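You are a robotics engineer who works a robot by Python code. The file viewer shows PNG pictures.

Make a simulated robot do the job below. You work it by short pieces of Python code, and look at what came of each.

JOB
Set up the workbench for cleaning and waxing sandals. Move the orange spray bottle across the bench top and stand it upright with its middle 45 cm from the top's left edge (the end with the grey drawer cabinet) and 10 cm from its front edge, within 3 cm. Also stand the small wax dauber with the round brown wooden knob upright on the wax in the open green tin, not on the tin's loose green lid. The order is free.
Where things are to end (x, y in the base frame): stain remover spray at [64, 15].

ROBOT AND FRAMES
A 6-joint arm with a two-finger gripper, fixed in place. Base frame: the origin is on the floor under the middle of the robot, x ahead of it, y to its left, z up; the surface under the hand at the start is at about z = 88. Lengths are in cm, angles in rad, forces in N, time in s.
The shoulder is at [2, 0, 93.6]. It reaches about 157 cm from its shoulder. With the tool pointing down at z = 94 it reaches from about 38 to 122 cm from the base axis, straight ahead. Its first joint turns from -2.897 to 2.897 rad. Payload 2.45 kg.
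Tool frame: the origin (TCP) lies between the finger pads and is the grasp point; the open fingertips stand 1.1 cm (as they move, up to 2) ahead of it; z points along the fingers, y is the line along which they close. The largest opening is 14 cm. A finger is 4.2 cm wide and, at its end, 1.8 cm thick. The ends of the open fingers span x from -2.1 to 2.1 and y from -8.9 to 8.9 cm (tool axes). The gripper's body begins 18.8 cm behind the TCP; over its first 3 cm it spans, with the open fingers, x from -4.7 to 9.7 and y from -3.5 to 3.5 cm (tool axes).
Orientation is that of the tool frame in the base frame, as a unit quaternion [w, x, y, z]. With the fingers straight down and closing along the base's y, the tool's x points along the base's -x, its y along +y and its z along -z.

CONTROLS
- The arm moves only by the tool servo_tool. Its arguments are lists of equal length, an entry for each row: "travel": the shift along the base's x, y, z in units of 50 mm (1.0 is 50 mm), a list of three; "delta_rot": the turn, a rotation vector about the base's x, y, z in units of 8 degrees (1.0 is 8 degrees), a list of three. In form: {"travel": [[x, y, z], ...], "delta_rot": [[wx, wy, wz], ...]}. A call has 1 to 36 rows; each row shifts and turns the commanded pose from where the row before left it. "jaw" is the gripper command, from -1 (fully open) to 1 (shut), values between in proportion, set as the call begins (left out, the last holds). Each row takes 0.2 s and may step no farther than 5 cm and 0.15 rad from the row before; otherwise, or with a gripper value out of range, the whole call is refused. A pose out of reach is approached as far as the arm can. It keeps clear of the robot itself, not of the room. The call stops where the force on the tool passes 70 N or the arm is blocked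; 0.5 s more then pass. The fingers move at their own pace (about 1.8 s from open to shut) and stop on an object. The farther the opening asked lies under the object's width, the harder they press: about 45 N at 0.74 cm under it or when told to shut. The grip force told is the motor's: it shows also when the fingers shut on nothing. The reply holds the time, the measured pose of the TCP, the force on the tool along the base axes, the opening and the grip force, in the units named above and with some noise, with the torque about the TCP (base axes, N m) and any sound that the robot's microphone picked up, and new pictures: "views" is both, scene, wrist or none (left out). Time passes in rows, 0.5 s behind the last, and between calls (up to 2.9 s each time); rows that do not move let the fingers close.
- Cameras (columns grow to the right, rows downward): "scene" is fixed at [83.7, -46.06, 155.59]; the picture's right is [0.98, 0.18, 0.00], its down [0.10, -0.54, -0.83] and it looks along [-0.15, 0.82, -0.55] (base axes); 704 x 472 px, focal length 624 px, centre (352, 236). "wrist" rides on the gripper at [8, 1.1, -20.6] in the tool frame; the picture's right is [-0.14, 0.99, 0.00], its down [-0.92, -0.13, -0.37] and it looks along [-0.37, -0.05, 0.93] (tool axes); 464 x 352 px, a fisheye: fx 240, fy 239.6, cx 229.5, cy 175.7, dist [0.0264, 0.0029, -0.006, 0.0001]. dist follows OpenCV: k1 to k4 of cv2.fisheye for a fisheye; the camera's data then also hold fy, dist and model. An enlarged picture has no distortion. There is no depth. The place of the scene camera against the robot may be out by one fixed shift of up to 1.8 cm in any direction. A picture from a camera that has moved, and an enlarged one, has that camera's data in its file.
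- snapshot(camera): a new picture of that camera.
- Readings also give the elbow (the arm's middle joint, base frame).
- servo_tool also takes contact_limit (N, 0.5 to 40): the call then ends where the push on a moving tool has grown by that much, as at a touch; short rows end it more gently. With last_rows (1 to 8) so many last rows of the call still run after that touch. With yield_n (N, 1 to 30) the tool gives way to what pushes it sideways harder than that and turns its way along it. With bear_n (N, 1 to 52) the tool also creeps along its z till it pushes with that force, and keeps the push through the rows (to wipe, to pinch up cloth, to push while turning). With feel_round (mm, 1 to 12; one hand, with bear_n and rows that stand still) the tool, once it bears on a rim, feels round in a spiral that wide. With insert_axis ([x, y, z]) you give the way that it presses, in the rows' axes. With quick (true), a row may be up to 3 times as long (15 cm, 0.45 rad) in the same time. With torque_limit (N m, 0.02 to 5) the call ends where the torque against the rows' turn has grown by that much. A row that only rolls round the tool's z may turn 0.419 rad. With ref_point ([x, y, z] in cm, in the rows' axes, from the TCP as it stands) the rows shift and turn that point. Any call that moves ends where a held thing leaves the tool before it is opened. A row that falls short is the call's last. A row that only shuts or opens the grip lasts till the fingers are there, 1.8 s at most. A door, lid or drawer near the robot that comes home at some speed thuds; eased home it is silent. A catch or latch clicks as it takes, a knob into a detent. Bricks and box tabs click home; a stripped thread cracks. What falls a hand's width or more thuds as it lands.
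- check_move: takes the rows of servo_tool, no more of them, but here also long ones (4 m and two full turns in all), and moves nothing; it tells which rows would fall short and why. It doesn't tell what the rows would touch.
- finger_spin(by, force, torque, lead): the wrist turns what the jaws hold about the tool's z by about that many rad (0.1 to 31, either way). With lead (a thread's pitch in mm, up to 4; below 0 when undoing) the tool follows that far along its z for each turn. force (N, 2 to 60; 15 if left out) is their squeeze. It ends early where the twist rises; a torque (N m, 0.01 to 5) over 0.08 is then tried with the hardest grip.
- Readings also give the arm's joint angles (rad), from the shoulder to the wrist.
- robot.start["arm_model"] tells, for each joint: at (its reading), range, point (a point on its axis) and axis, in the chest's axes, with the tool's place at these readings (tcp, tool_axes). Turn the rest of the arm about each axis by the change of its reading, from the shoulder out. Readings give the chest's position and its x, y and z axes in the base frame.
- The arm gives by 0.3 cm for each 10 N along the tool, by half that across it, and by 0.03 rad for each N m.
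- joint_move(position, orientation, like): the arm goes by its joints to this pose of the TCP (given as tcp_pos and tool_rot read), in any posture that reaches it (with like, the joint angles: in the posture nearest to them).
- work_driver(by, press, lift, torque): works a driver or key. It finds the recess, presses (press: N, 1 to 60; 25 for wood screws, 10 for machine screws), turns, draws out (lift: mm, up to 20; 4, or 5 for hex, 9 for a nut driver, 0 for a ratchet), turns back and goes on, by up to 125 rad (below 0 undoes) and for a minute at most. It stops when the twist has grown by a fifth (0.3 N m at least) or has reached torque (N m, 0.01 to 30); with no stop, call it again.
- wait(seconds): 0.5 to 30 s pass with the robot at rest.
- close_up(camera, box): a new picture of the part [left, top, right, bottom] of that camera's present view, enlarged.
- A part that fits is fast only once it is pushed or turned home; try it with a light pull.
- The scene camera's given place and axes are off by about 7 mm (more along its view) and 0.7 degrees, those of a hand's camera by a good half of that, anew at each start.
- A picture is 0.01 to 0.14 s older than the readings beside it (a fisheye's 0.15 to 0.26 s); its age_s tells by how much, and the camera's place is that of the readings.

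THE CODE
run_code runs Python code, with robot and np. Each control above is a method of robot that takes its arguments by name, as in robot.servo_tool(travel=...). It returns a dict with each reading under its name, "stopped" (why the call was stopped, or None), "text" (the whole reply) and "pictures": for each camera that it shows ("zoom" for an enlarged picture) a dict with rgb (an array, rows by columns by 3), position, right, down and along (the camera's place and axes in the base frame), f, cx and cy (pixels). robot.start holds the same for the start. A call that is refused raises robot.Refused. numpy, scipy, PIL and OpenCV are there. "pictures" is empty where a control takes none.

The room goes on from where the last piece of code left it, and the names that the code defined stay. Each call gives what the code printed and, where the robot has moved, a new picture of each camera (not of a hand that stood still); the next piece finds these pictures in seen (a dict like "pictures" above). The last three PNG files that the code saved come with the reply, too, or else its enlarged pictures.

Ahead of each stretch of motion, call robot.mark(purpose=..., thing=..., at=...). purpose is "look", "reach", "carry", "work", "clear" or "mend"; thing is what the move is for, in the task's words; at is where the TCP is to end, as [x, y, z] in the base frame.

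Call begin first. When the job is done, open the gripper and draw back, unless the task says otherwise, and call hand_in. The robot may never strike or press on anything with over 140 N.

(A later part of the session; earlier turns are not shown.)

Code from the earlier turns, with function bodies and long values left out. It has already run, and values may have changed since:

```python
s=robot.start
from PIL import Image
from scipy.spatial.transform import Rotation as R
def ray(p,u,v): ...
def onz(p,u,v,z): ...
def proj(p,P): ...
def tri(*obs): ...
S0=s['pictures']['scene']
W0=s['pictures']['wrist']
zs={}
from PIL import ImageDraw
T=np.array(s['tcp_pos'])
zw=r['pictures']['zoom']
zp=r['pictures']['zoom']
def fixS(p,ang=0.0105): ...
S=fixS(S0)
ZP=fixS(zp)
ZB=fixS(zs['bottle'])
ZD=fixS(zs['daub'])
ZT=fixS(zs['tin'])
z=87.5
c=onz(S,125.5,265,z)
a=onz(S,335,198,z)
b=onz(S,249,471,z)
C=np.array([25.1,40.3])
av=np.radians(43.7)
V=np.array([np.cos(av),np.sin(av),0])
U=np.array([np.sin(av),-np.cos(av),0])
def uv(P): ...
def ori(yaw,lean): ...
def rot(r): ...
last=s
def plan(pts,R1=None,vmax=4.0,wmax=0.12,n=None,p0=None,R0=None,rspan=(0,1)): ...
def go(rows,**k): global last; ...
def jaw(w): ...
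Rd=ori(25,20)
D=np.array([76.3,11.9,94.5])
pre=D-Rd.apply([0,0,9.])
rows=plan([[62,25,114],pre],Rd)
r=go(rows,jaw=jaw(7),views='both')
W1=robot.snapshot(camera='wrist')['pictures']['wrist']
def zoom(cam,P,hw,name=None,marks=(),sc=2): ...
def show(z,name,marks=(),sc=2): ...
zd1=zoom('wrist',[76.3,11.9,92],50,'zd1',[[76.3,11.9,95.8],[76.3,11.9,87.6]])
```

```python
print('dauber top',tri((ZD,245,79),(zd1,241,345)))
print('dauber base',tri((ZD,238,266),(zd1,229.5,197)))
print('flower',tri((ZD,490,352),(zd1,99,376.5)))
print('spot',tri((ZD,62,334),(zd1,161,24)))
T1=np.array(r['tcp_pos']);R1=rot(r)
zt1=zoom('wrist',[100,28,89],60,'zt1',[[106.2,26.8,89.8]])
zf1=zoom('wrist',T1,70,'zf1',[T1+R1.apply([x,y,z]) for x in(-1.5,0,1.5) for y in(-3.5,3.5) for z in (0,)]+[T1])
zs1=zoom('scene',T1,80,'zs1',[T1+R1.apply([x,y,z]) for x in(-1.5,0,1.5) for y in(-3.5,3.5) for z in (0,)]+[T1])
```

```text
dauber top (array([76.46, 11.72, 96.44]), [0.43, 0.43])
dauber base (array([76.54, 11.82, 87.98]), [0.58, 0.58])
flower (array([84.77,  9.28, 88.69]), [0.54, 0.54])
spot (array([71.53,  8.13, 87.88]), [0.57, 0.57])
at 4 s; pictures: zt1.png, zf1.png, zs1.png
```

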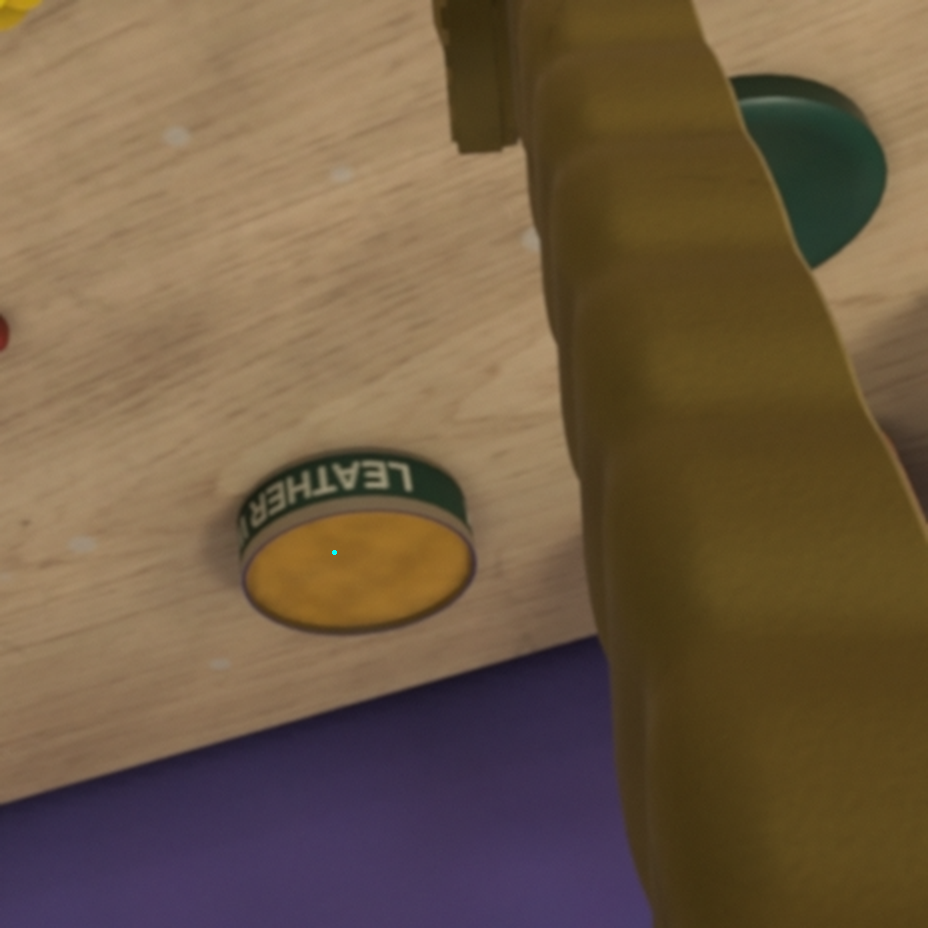

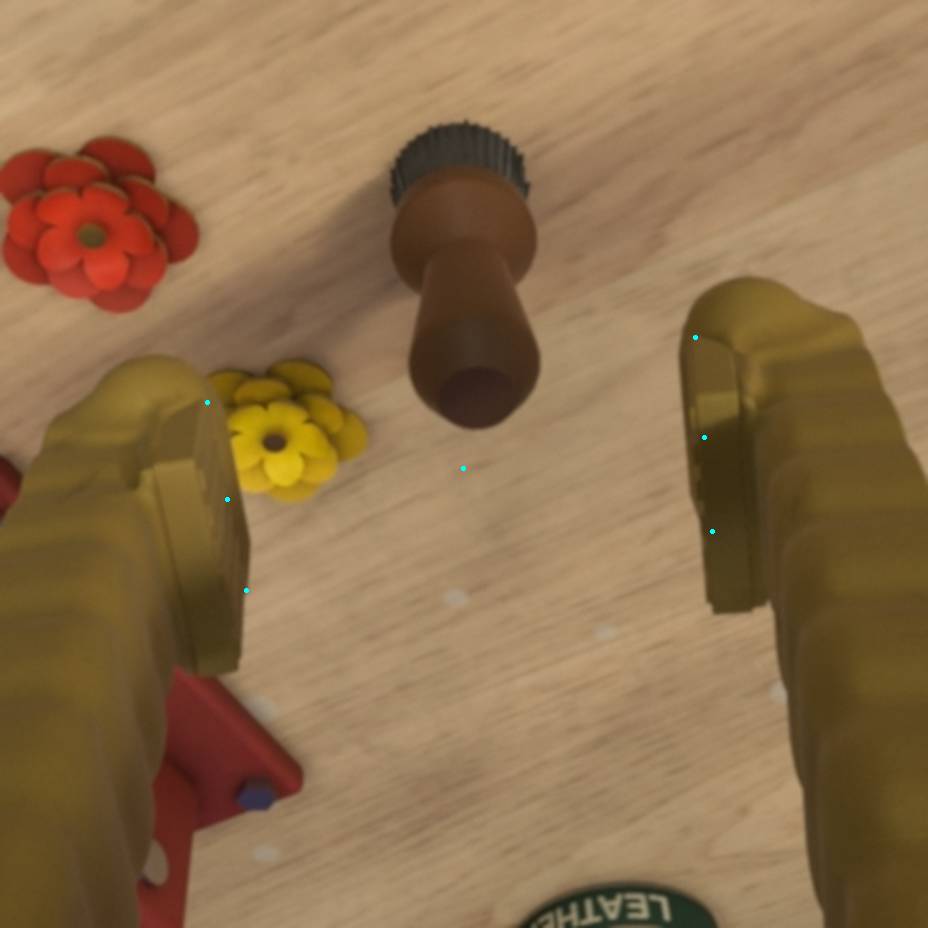

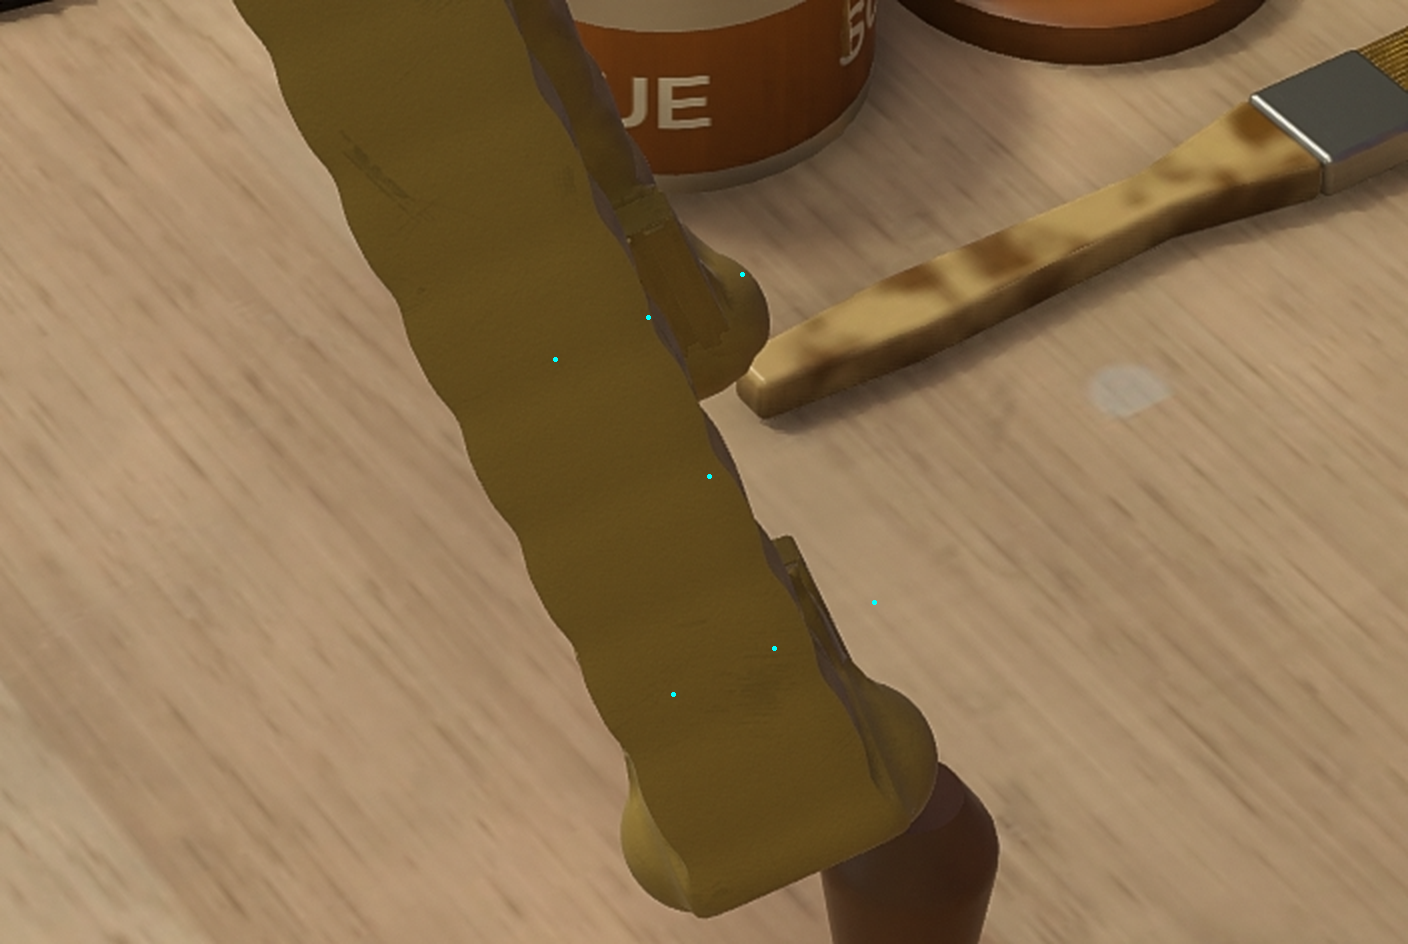

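```python
from scipy.optimize import least_squares
def rawS(p):
    q=dict(p)
    for k in('position','right','down','along'): q[k]=S0[k]
    q['cam']='s';return q
def adj(p,x):
    sc=np.linalg.norm(np.array(p['position'])-S0['position'])<3
    if sc: p=rawS(p)
    e=x[:6] if sc else x[6:12]
    M=np.stack([p['right'],p['down'],p['along']],1);q=dict(p)
    q['position']=p['position']+M@e[:3];M=M@R.from_rotvec(e[3:]).as_matrix()
    q['right'],q['down'],q['along']=M.T;return q
F={'dtop':[(ZD,245,79,2),(zd1,241,345,3)],
 'dbase':[(ZD,238,266,4),(zd1,229.5,197,4)],
 'flower':[(ZD,490,352,2),(zd1,99,376.5,3),(zw,322,62,1.5)],
 'sp1':[(ZD,62,334,2),(zd1,161,24,3)],
 'sp2':[(ZD,428,252,2)],
 'sp3':[(ZD,661,230,2),(zt1,88,68,2)],
 'sp4':[(ZD,672,120,2),(zt1,170.5,87.5,2)],
 'sp5':[(ZP,538.5,368,2),(zt1,41,272,2)],
 'sp6':[(ZP,623,302,2),(zt1,110,332,2)],
 'tin':[(ZT,347,214,4),(zt1,179.5,286.5,2)],
 'corner':[(S,125.5,265,1),(W0,109.3,18.7,1)],
 'olid':[(S,394,275.5,1),(W0,173,224.7,1)],
 'cabt':[(S,334,69.5,1),(W0,310,232,1.5)],
 'cabb':[(S,400,55,1),(W0,388,280,1)],
 'cabr':[(S,479,142,1),(W1,389,340.5,1.5)]}
del F['sp2']
onT=['dbase','sp1','sp3','sp4','sp5','sp6','corner']
T0=np.array([53.05,62.15,115.6]);R00=rot(s)
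K=[(zs['hand'],286.5,393.5,T0,R00,[0,-7.9,0],0),(zs['hand'],371,283.5,T0,R00,[0,7.9,0],0),
   (zs1,390,398,T1,R1,[0,-4.4,0],1),(zs1,353.5,164,T1,R1,[-1.2,4.4,0],1),
   (zf1,77.5,210,T1,R1,[1.2,-4.4,0],1),(zf1,373,171,T1,R1,[1.2,4.4,0],1)]
def ba():
    global X
    names=list(F)
    def res(x):
        o=list(x[:3]/.9)+list(x[3:6]/.01)+list(x[6:9]/.35)+list(x[9:12]/.006)+[(x[12]-88)/1,(x[13]-.2)/.15,(x[14]-.9)/.3]
        for i,n in enumerate(names):
            P=x[15+3*i:18+3*i]
            for p,u,v,sg in F[n]: o+=list((proj(adj(p,x),P)-[u,v])/sg)
            if n in onT: o.append((P[2]-x[12])/.05)
        for p,u,v,Tt,Rt,q,j in K: o+=list((proj(adj(p,x),Tt+Rt.apply(np.array(q)+[0,0,x[13+j]]))-[u,v])/5)
        return np.array(o)
    x0=np.r_[np.zeros(12),88,.2,.9,np.concatenate([tri(*[o[:3] for o in F[n]])[0] for n in names])]
    so=least_squares(res,x0,loss='soft_l1');X=so.x
    print('cost',so.cost,'S',X[:3],np.degrees(X[3:6]),'W',X[6:9],np.degrees(X[9:12]),'table,zb',X[12:15])
    out={n:X[15+3*i:18+3*i] for i,n in enumerate(names)}
    for n in names: print(n,out[n])
    return out
PT=ba()
print(onz(adj(ZT,X),492,245,PT['tin'][2]),onz(adj(zt1,X),238,281,PT['tin'][2]),onz(adj(zt1,X),121,290,PT['tin'][2]))
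```

```text
cost 7.765941499514235 S [ 0.55 -0.88  0.14] [ 0.39 -0.18 -0.6 ] W [ 0.18 -0.11 -0.62] [ 0.13 -0.14 -0.19] table,zb [87.87  0.19  1.03]
dtop [76.61 12.14 96.43]
dbase [76.67 12.2  87.87]
flower [84.98  9.64 88.72]
sp1 [71.58  8.41 87.87]
sp3 [90.16 16.36 87.87]
sp4 [90.42 21.34 87.87]
sp5 [110.55  19.27  87.86]
sp6 [117.58  26.78  87.86]
tin [106.67  28.03  90.08]
corner [25.22 40.2  87.85]
olid [74.97 45.3  88.63]
cabt [ 59.14  69.31 117.88]
cabb [ 70.27  81.5  117.69]
cabr [ 86.94  39.93 118.45]
[110.55  27.58  90.08] [105.07  31.68  90.08] [107.99  24.24  90.08]
at 4 s; pictures: none, as the robot has not moved
```

```python
D=np.array([76.68,12.15,94.6])
robot.mark(purpose='reach',thing='wax dauber',at=D.tolist())
r=go(plan([D],Rd,vmax=2.2))
r=go(dict(travel=[[0,0,0]],delta_rot=[[0,0,0]]),jaw=jaw(2.1))
Tg=np.array(r['tcp_pos'])
zg=zoom('wrist',Tg,70,'zg',[Tg])
zgs=zoom('scene',Tg-[0,0,2],80,'zgs')
```

```text
time: 6.0
tcp_pos: [76.7, 12.36, 94.46]
tool_rot: [0.171, -0.215, 0.961, 0.036]
ft_force: [0.8, -0.2, -0.6]
moment: [0.01, -0.02, -0.02]
opening: 6.96
gripper_force: 0.1
joint angles: [-0.117, 0.262, 0.0, 2.091, 0.241, 0.464, -0.52]
elbow: [24.82, 2.72, 159.95]
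joints allow a turn about the tool's z of: [3.491, -2.443]
chest position: [-0.07, 0.03, 93.54]
chest axes: [[1.0, 0.0004, -0.0001], [-0.0004, 1.0, 0.0], [0.0001, 0.0, 1.0]]
time: 8.0
tcp_pos: [76.79, 12.3, 94.61]
tool_rot: [0.171, -0.215, 0.961, 0.036]
ft_force: [0.1, 1.0, 1.4]
mean force: [-0.08, 0.08, 0.27]
moment: [-0.01, 0.0, -0.03]
opening: 2.33
gripper_force: 8.9
joint angles: [-0.119, 0.262, 0.0, 2.091, 0.239, 0.466, -0.518]
elbow: [24.8, 2.75, 160.07]
joints allow a turn about the tool's z of: [3.491, -2.443]
chest position: [-0.07, 0.03, 93.54]
chest axes: [[1.0, 0.0004, -0.0001], [-0.0004, 1.0, 0.0], [0.0001, 0.0, 1.0]]
at 8 s; pictures: scene, wrist, zg.png, zgs.png
```

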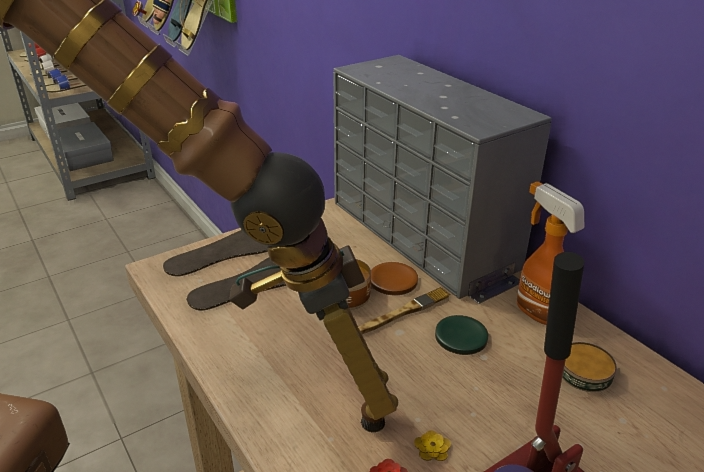

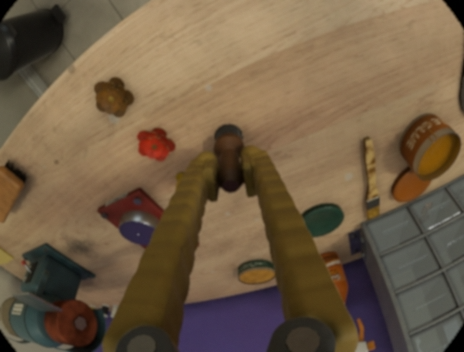

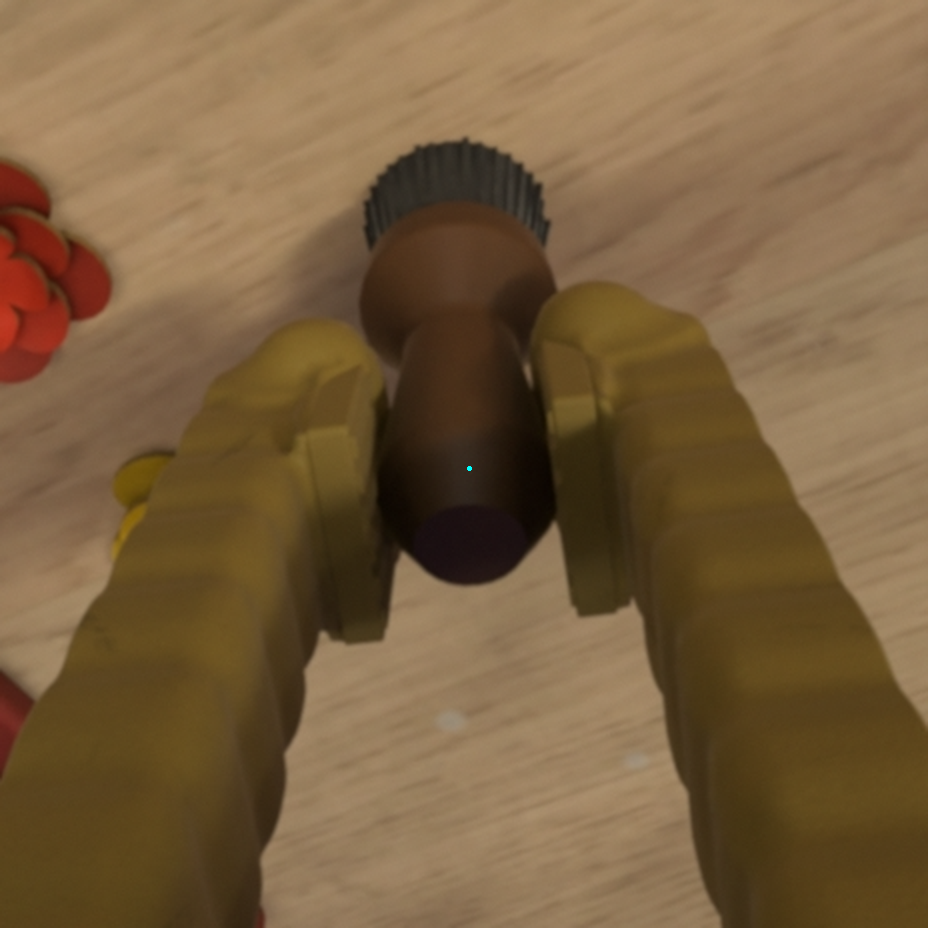

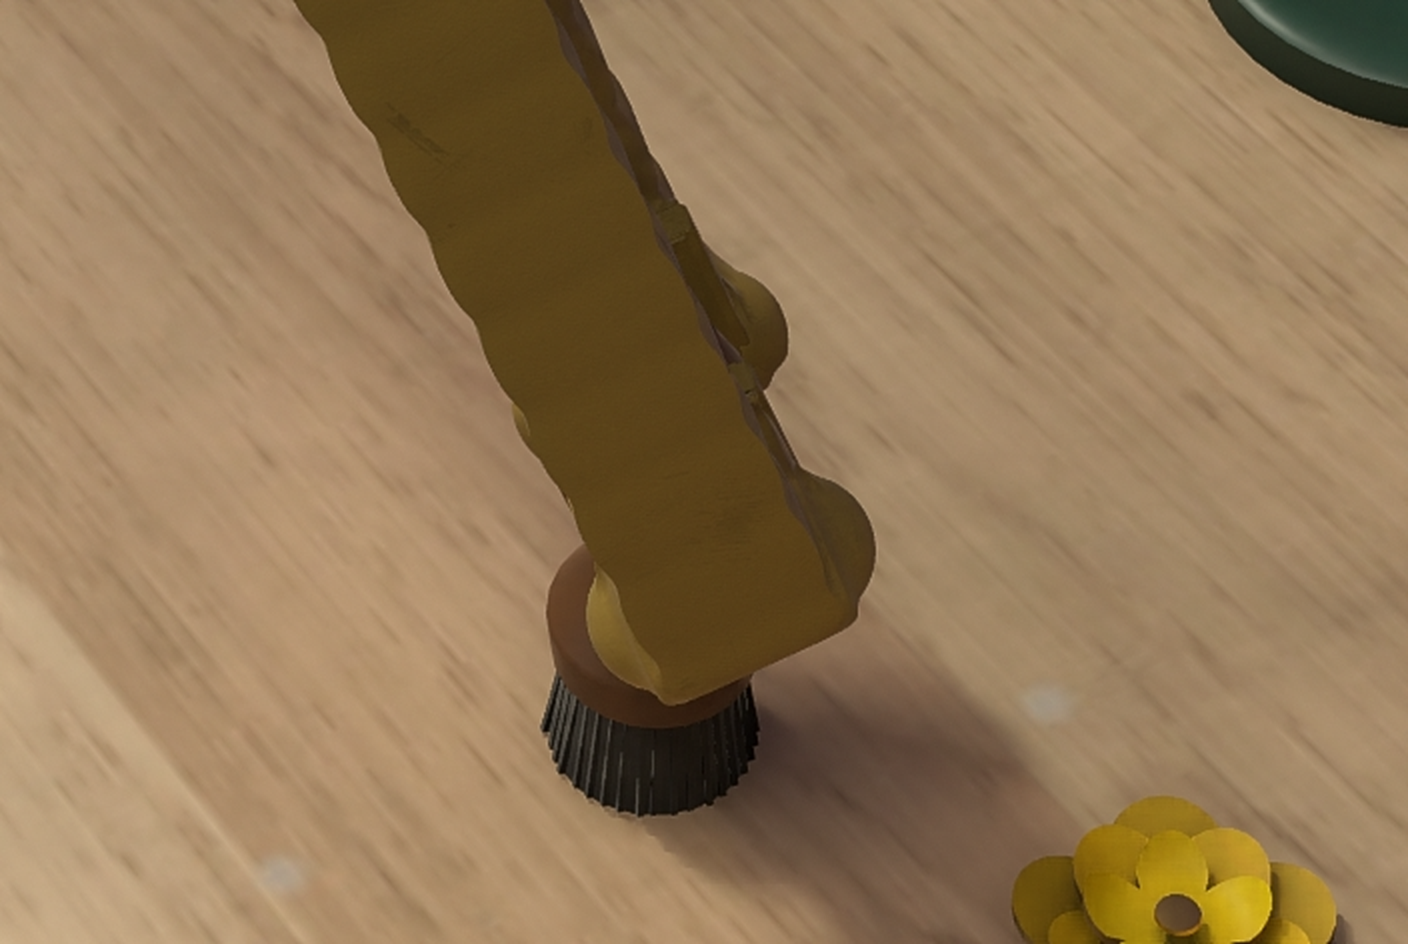

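```python
zb2=zoom('wrist',[101,38,95],80,None)
TIN=PT['tin'].copy()
rows=plan([[77.5,13,102],[90,23,103],[TIN[0],TIN[1],103],[TIN[0],TIN[1],98.8]],Rd,vmax=3.5)
print(len(rows['travel']),robot.check_move(**rows)['text'])
robot.mark(purpose='carry',thing='wax dauber',at=[TIN[0],TIN[1],96.4])
r=go(rows,jaw=jaw(1.8))
T2=np.array(r['tcp_pos'])
zg2=zoom('wrist',T2-[0,0,3],70,'zg2',[T2])
zgs2=zoom('scene',T2-[0,0,4],70,'zgs2')
zb3=zoom('wrist',[100.8,41.5,98],110,'zb3')
```

```text
17 every row is in reach
time: 10.4
tcp_pos: [93.97, 24.11, 102.92]
tool_rot: [0.164, -0.214, 0.962, 0.039]
ft_force: [-0.2, 0.2, 0.2]
moment: [-0.01, 0.0, -0.05]
opening: 1.71
gripper_force: 0.1
joint angles: [-0.232, 0.436, 0.0, 1.632, 0.108, 0.744, -0.272]
elbow: [34.91, 7.93, 155.08]
joints allow a turn about the tool's z of: [3.142, -2.618]
chest position: [-0.07, 0.04, 93.54]
chest axes: [[1.0, 0.0004, -0.0001], [-0.0004, 1.0, -0.0001], [0.0001, 0.0001, 1.0]]
heard: thud
stopped in row 11: the held thing left the tool; the commanded pose is now the measured one
at 11 s; pictures: scene, wrist, zg2.png, zgs2.png, zb3.png
```

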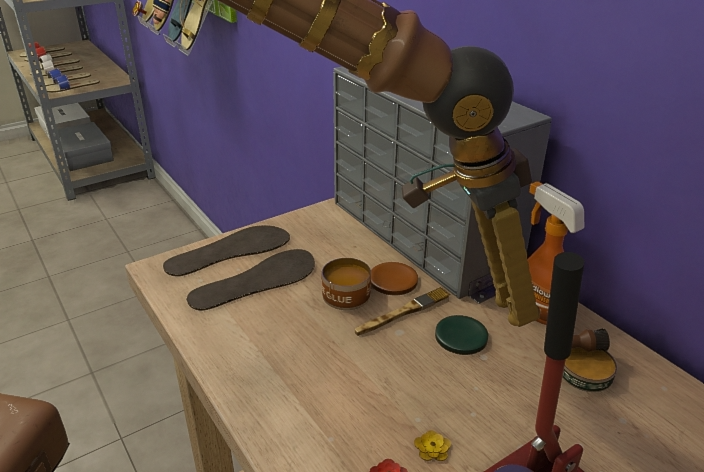

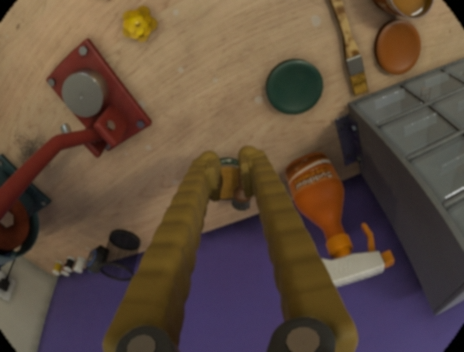

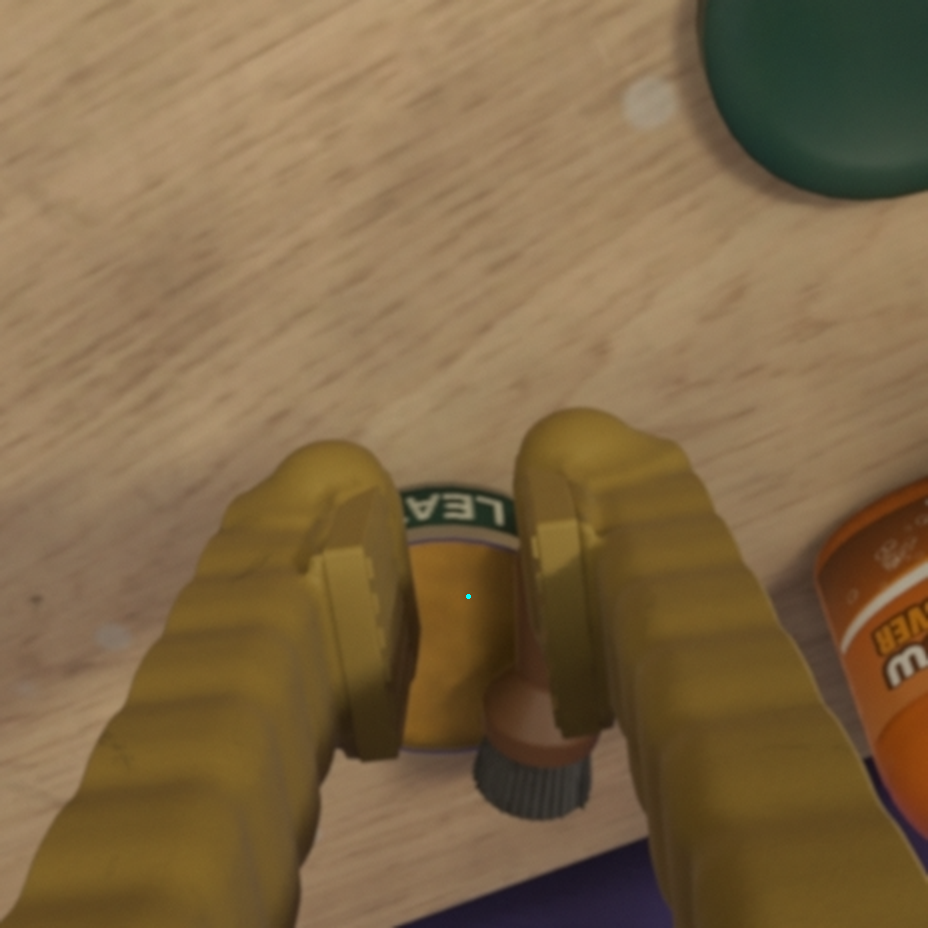

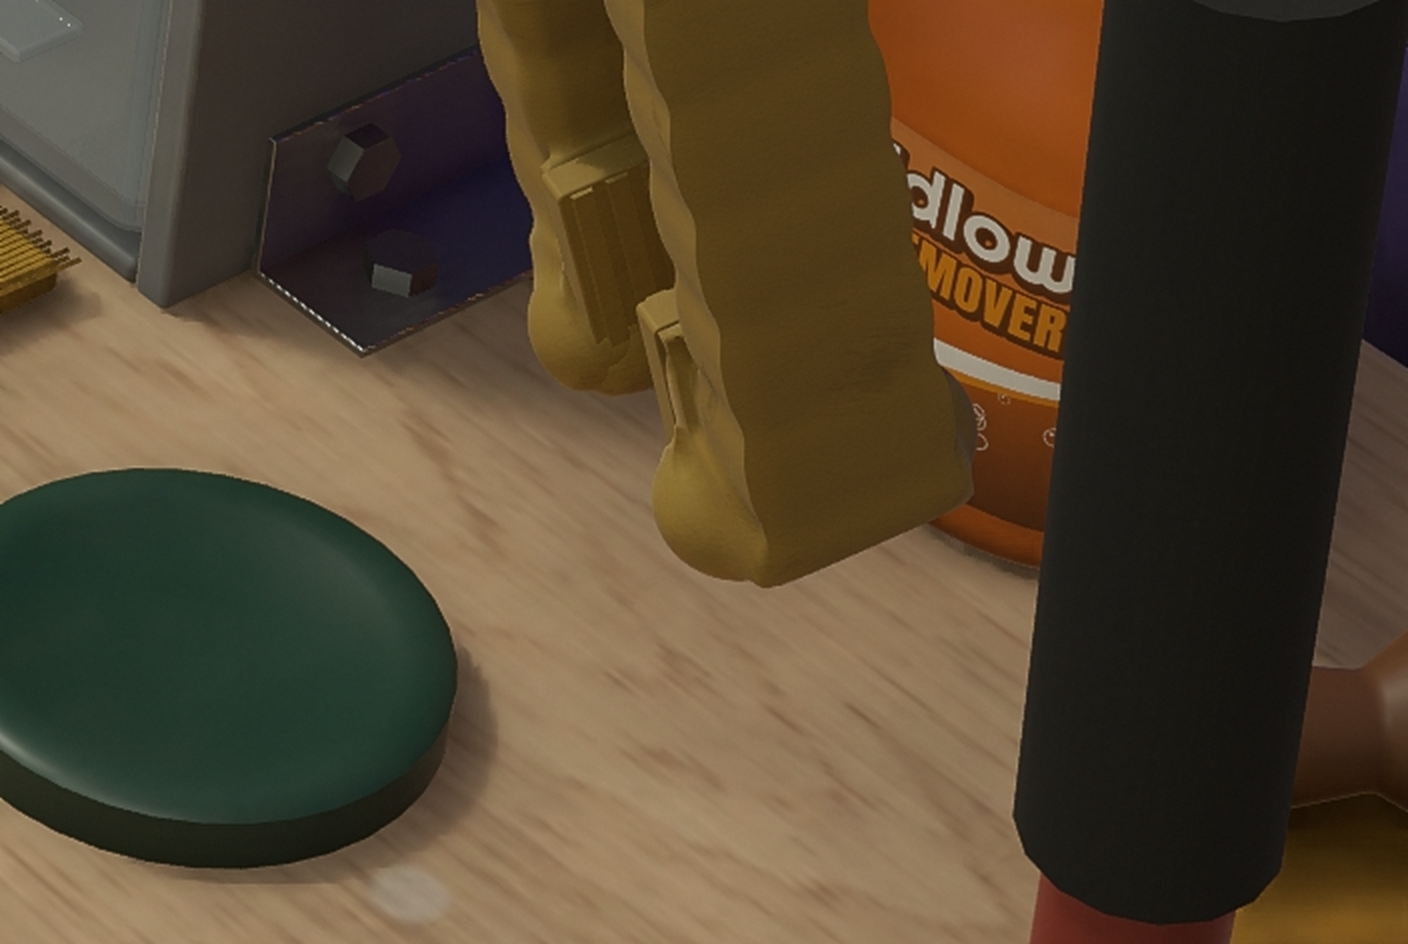

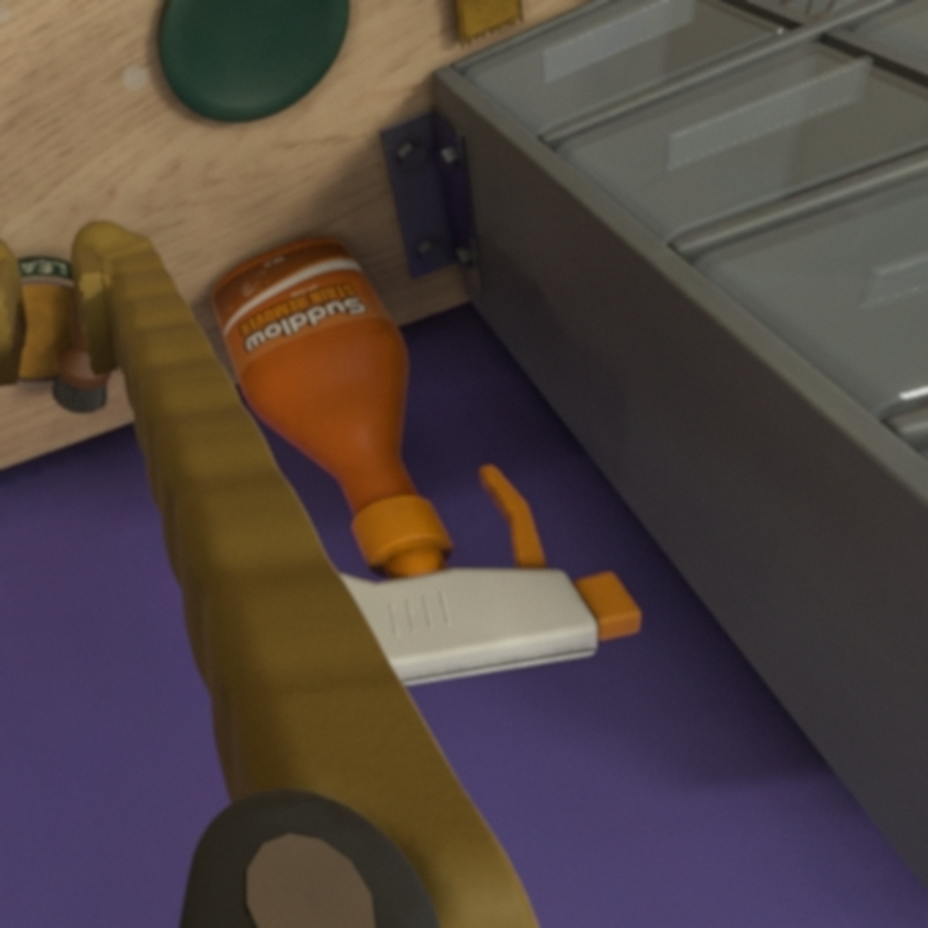

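```python
za=zoom('scene',[106,32,90],55,'za')
zw2=zoom('wrist',[107,31,90],45,'zw2')
show(zb2,'zb2')
```

```text
at 11 s; pictures: za.png, zw2.png, zb2.png
```

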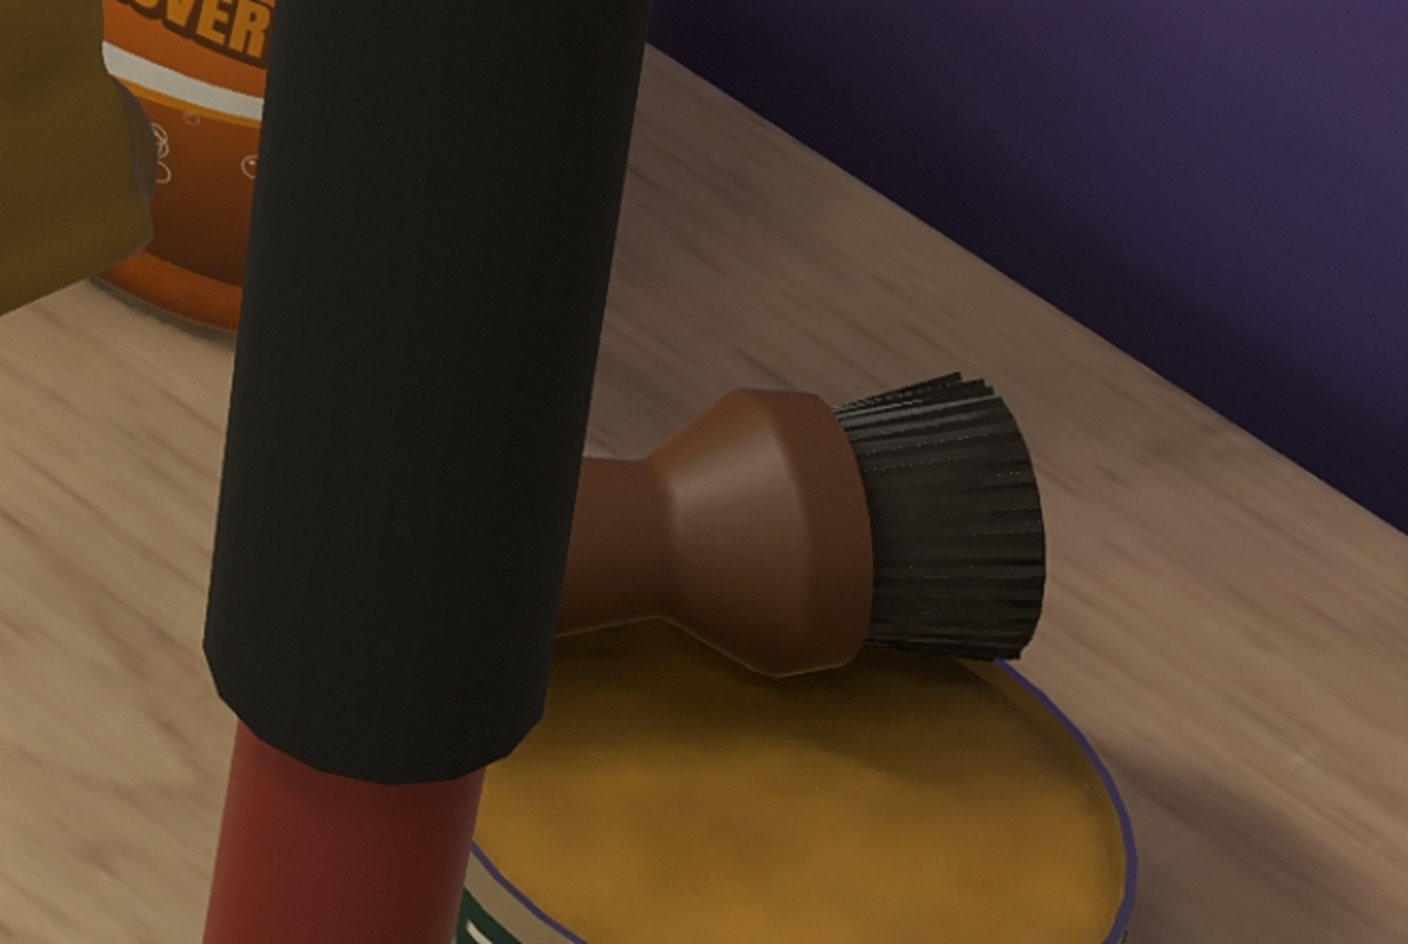

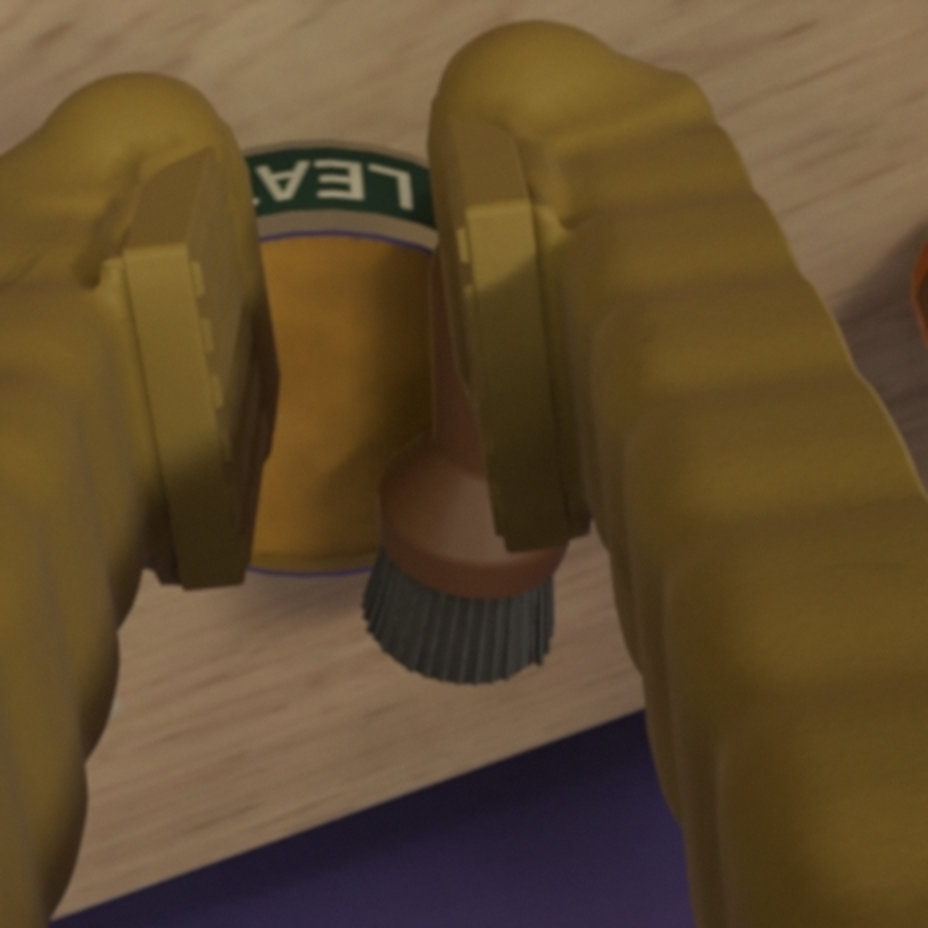

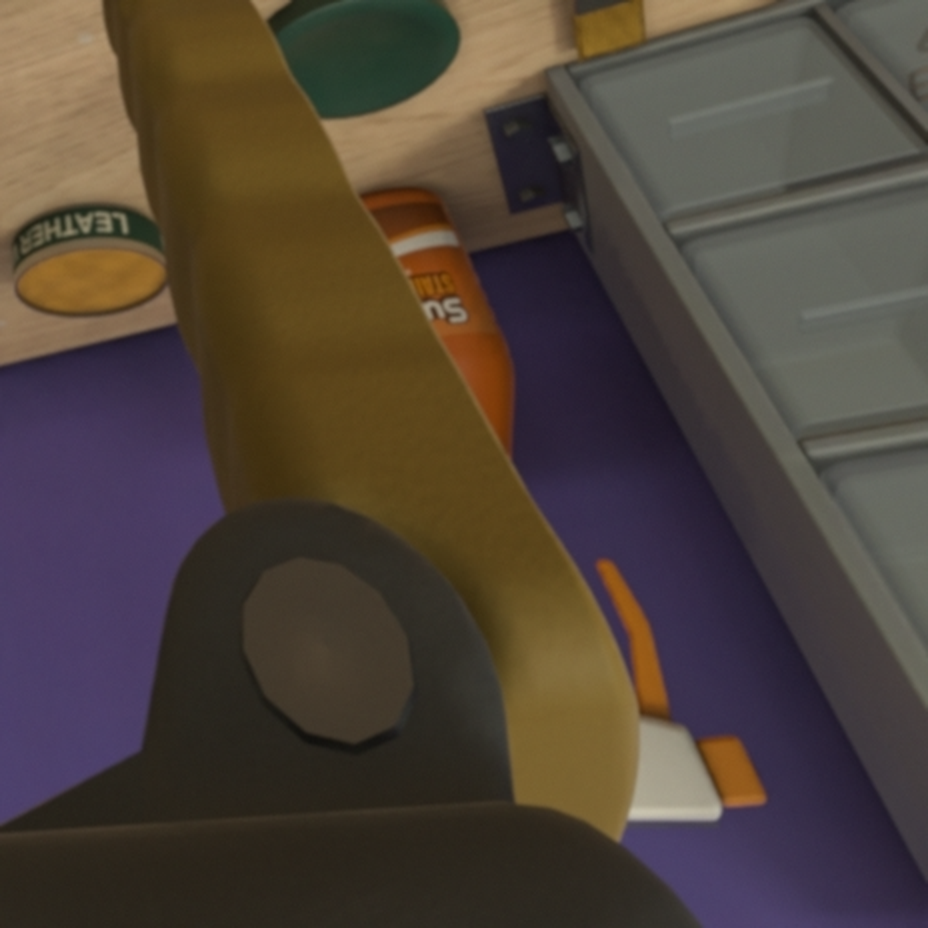

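```python
PROF=[(0,1.7),(1.85,1.35),(1.9,1.6),(2.7,1.72),(3.9,.95),(7.3,1.37),(8.56,.8)]
def ring(c,a,rad,n=40):
    a=a/np.linalg.norm(a);e1=np.cross(a,[.3,.5,.8]);e1/=np.linalg.norm(e1);e2=np.cross(a,e1)
    return [c+rad*(np.cos(t)*e1+np.sin(t)*e2) for t in np.linspace(0,2*np.pi,n)]
def drings(B,a): return [ring(np.array(B)+h*a,a,rad) for h,rad in PROF]
def over(z,name,curves,sc=2):
    q=adj(z,X);im=Image.fromarray(z['rgb']);im=im.resize((im.width*sc,im.height*sc),Image.LANCZOS);d=ImageDraw.Draw(im)
    for c in curves: d.line([tuple(proj(q,P)*sc) for P in c],fill='cyan')
    im.save(name+'.png')
Zup=np.array([0,0,1.])
over(ZD,'o0',drings(PT['dbase'],Zup))
print('flange',tri((adj(za,X),381,266),(adj(zw2,X),237,246)))
print('bristle end',tri((adj(za,X),495,258),(adj(zw2,X),229,305)))
fl=tri((adj(za,X),381,266),(adj(zw2,X),237,246))[0];B=tri((adj(za,X),495,258),(adj(zw2,X),229,305))[0]
a=(fl-B)/np.linalg.norm(fl-B);print(a,np.degrees(np.arctan2(-a[1],-a[0])))
cs=drings(B,a)+[ring(TIN,Zup,3.95)]
over(za,'o1',cs);over(zw2,'o2',cs)
```

```text
flange (array([106.48,  31.06,  91.18]), [0.18, 0.18])
bristle end (array([109.15,  31.71,  91.34]), [0.17, 0.17])
[-0.97 -0.23 -0.06] 13.573285346860954
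at 11 s; pictures: o0.png, o1.png, o2.png
```

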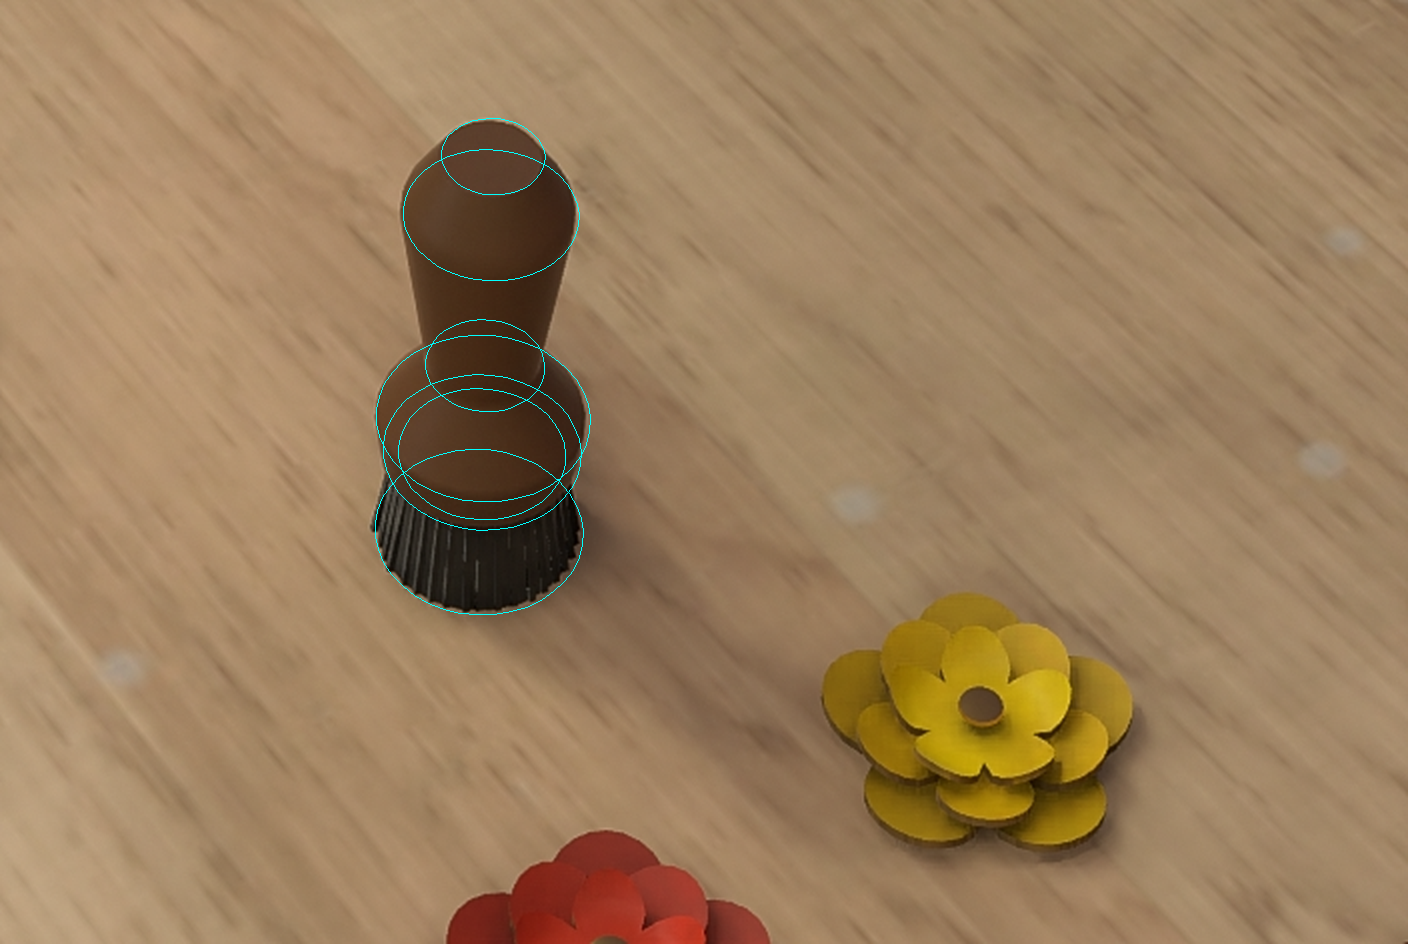

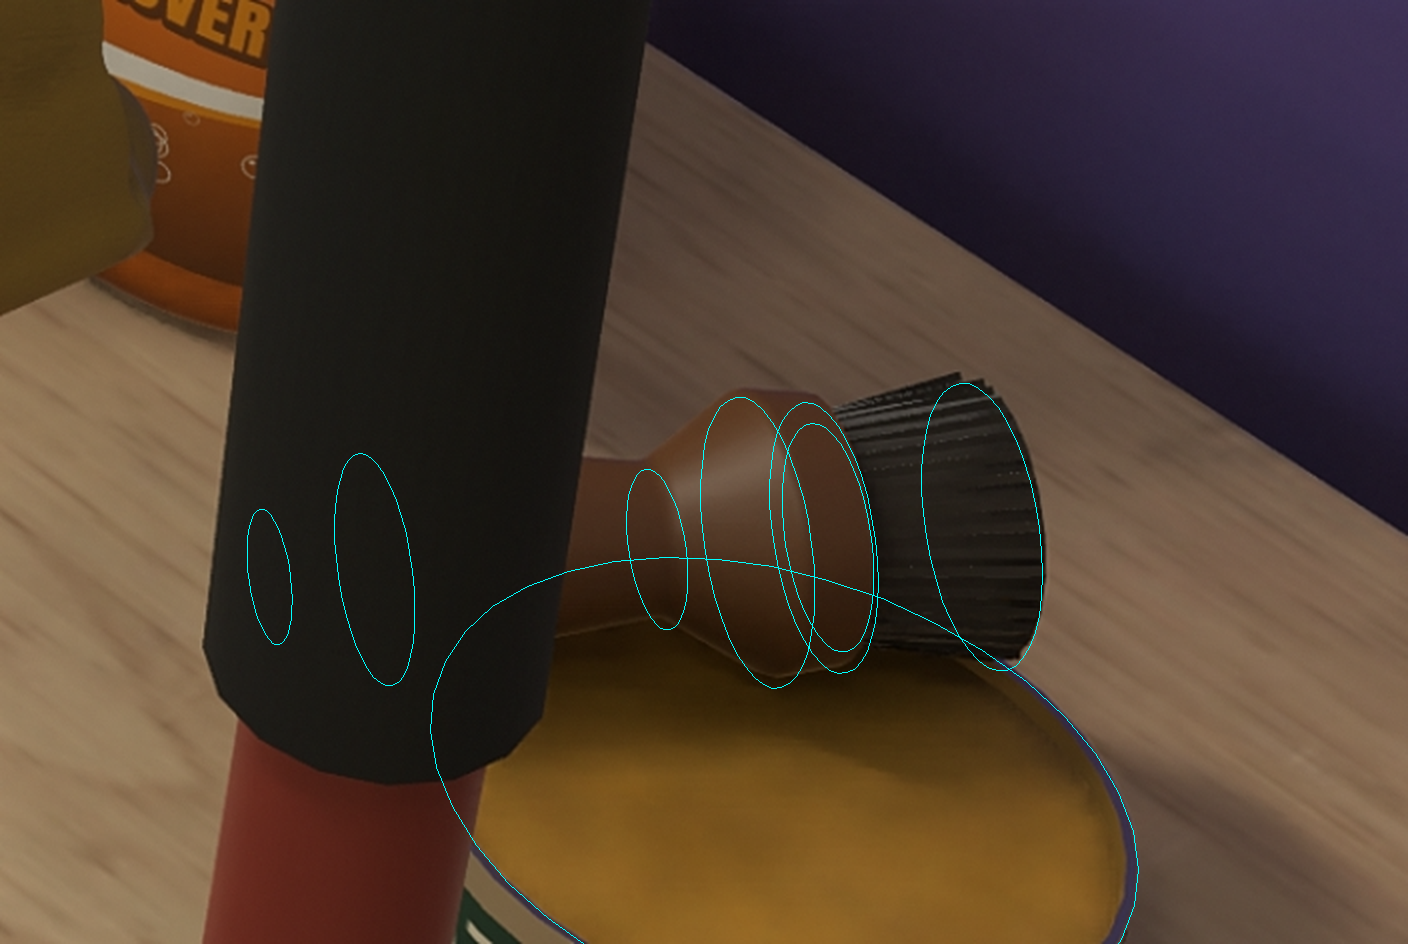

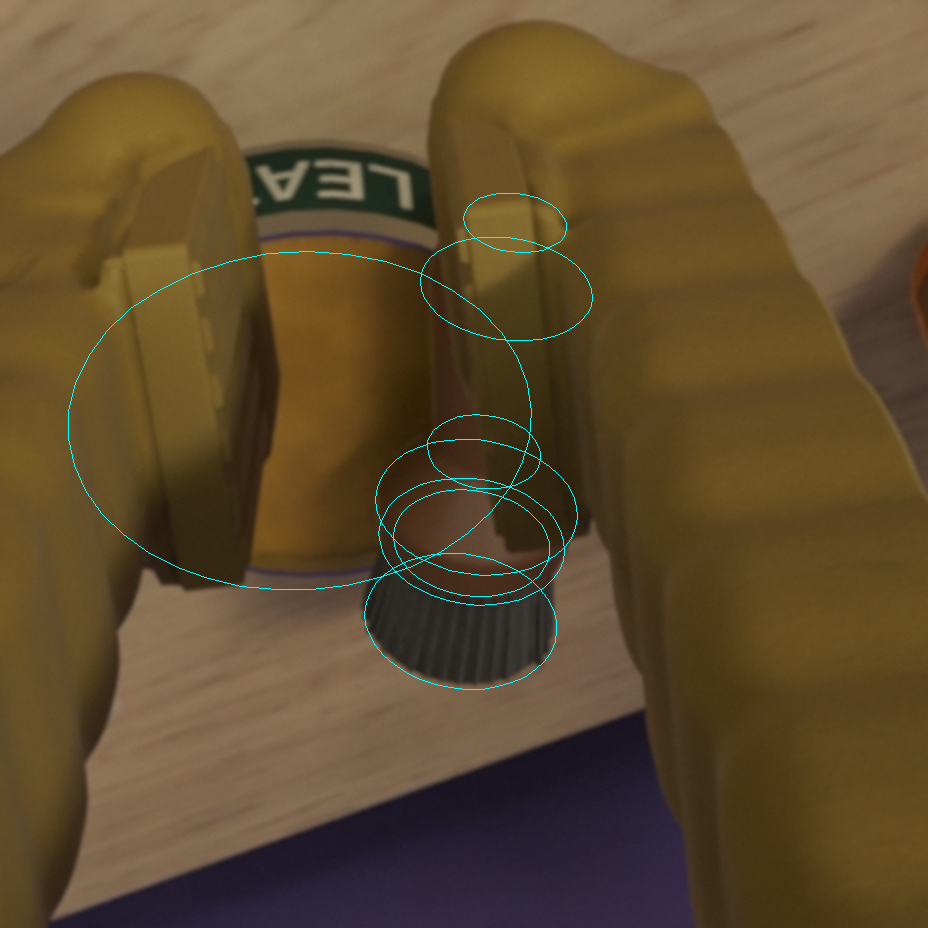

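```python
G=B+5.0*a+[0,0,.8];Rg=ori(13,10)
pre=G-Rg.apply([0,0,4.0]);print(G,pre)
rows=plan([[102.3,30,101.5],pre],Rg,vmax=2.5)
print(len(rows['travel']),robot.check_move(**rows)['text'])
robot.mark(purpose='mend',thing='wax dauber',at=G.tolist())
r=go(rows,jaw=jaw(4.6))
T3=np.array(r['tcp_pos'])
zw3=zoom('wrist',[105.5,29.5,91],60)
zs3=zoom('scene',[105,30,93],65)
over(zw3,'o1',cs);over(zs3,'o2',cs);show(zw3,'zw3')
```

```text
[104.3   30.54  91.86] [103.62  30.38  95.8 ]
9 every row is in reach
time: 13.8
tcp_pos: [103.61, 30.32, 95.92]
tool_rot: [0.088, -0.112, 0.99, 0.01]
ft_force: [-1.3, -1.1, 0.3]
moment: [-0.02, 0.07, 0.01]
opening: 4.62
gripper_force: 0.1
joint angles: [-0.293, 0.684, 0.0, 1.292, -0.014, 0.988, 0.073]
elbow: [48.15, 14.11, 144.98]
joints allow a turn about the tool's z of: [2.793, -2.967]
chest position: [-0.07, 0.04, 93.54]
chest axes: [[1.0, 0.0004, -0.0001], [-0.0004, 1.0, -0.0001], [0.0001, 0.0001, 1.0]]
at 14 s; pictures: scene, wrist, o1.png, o2.png, zw3.png
```

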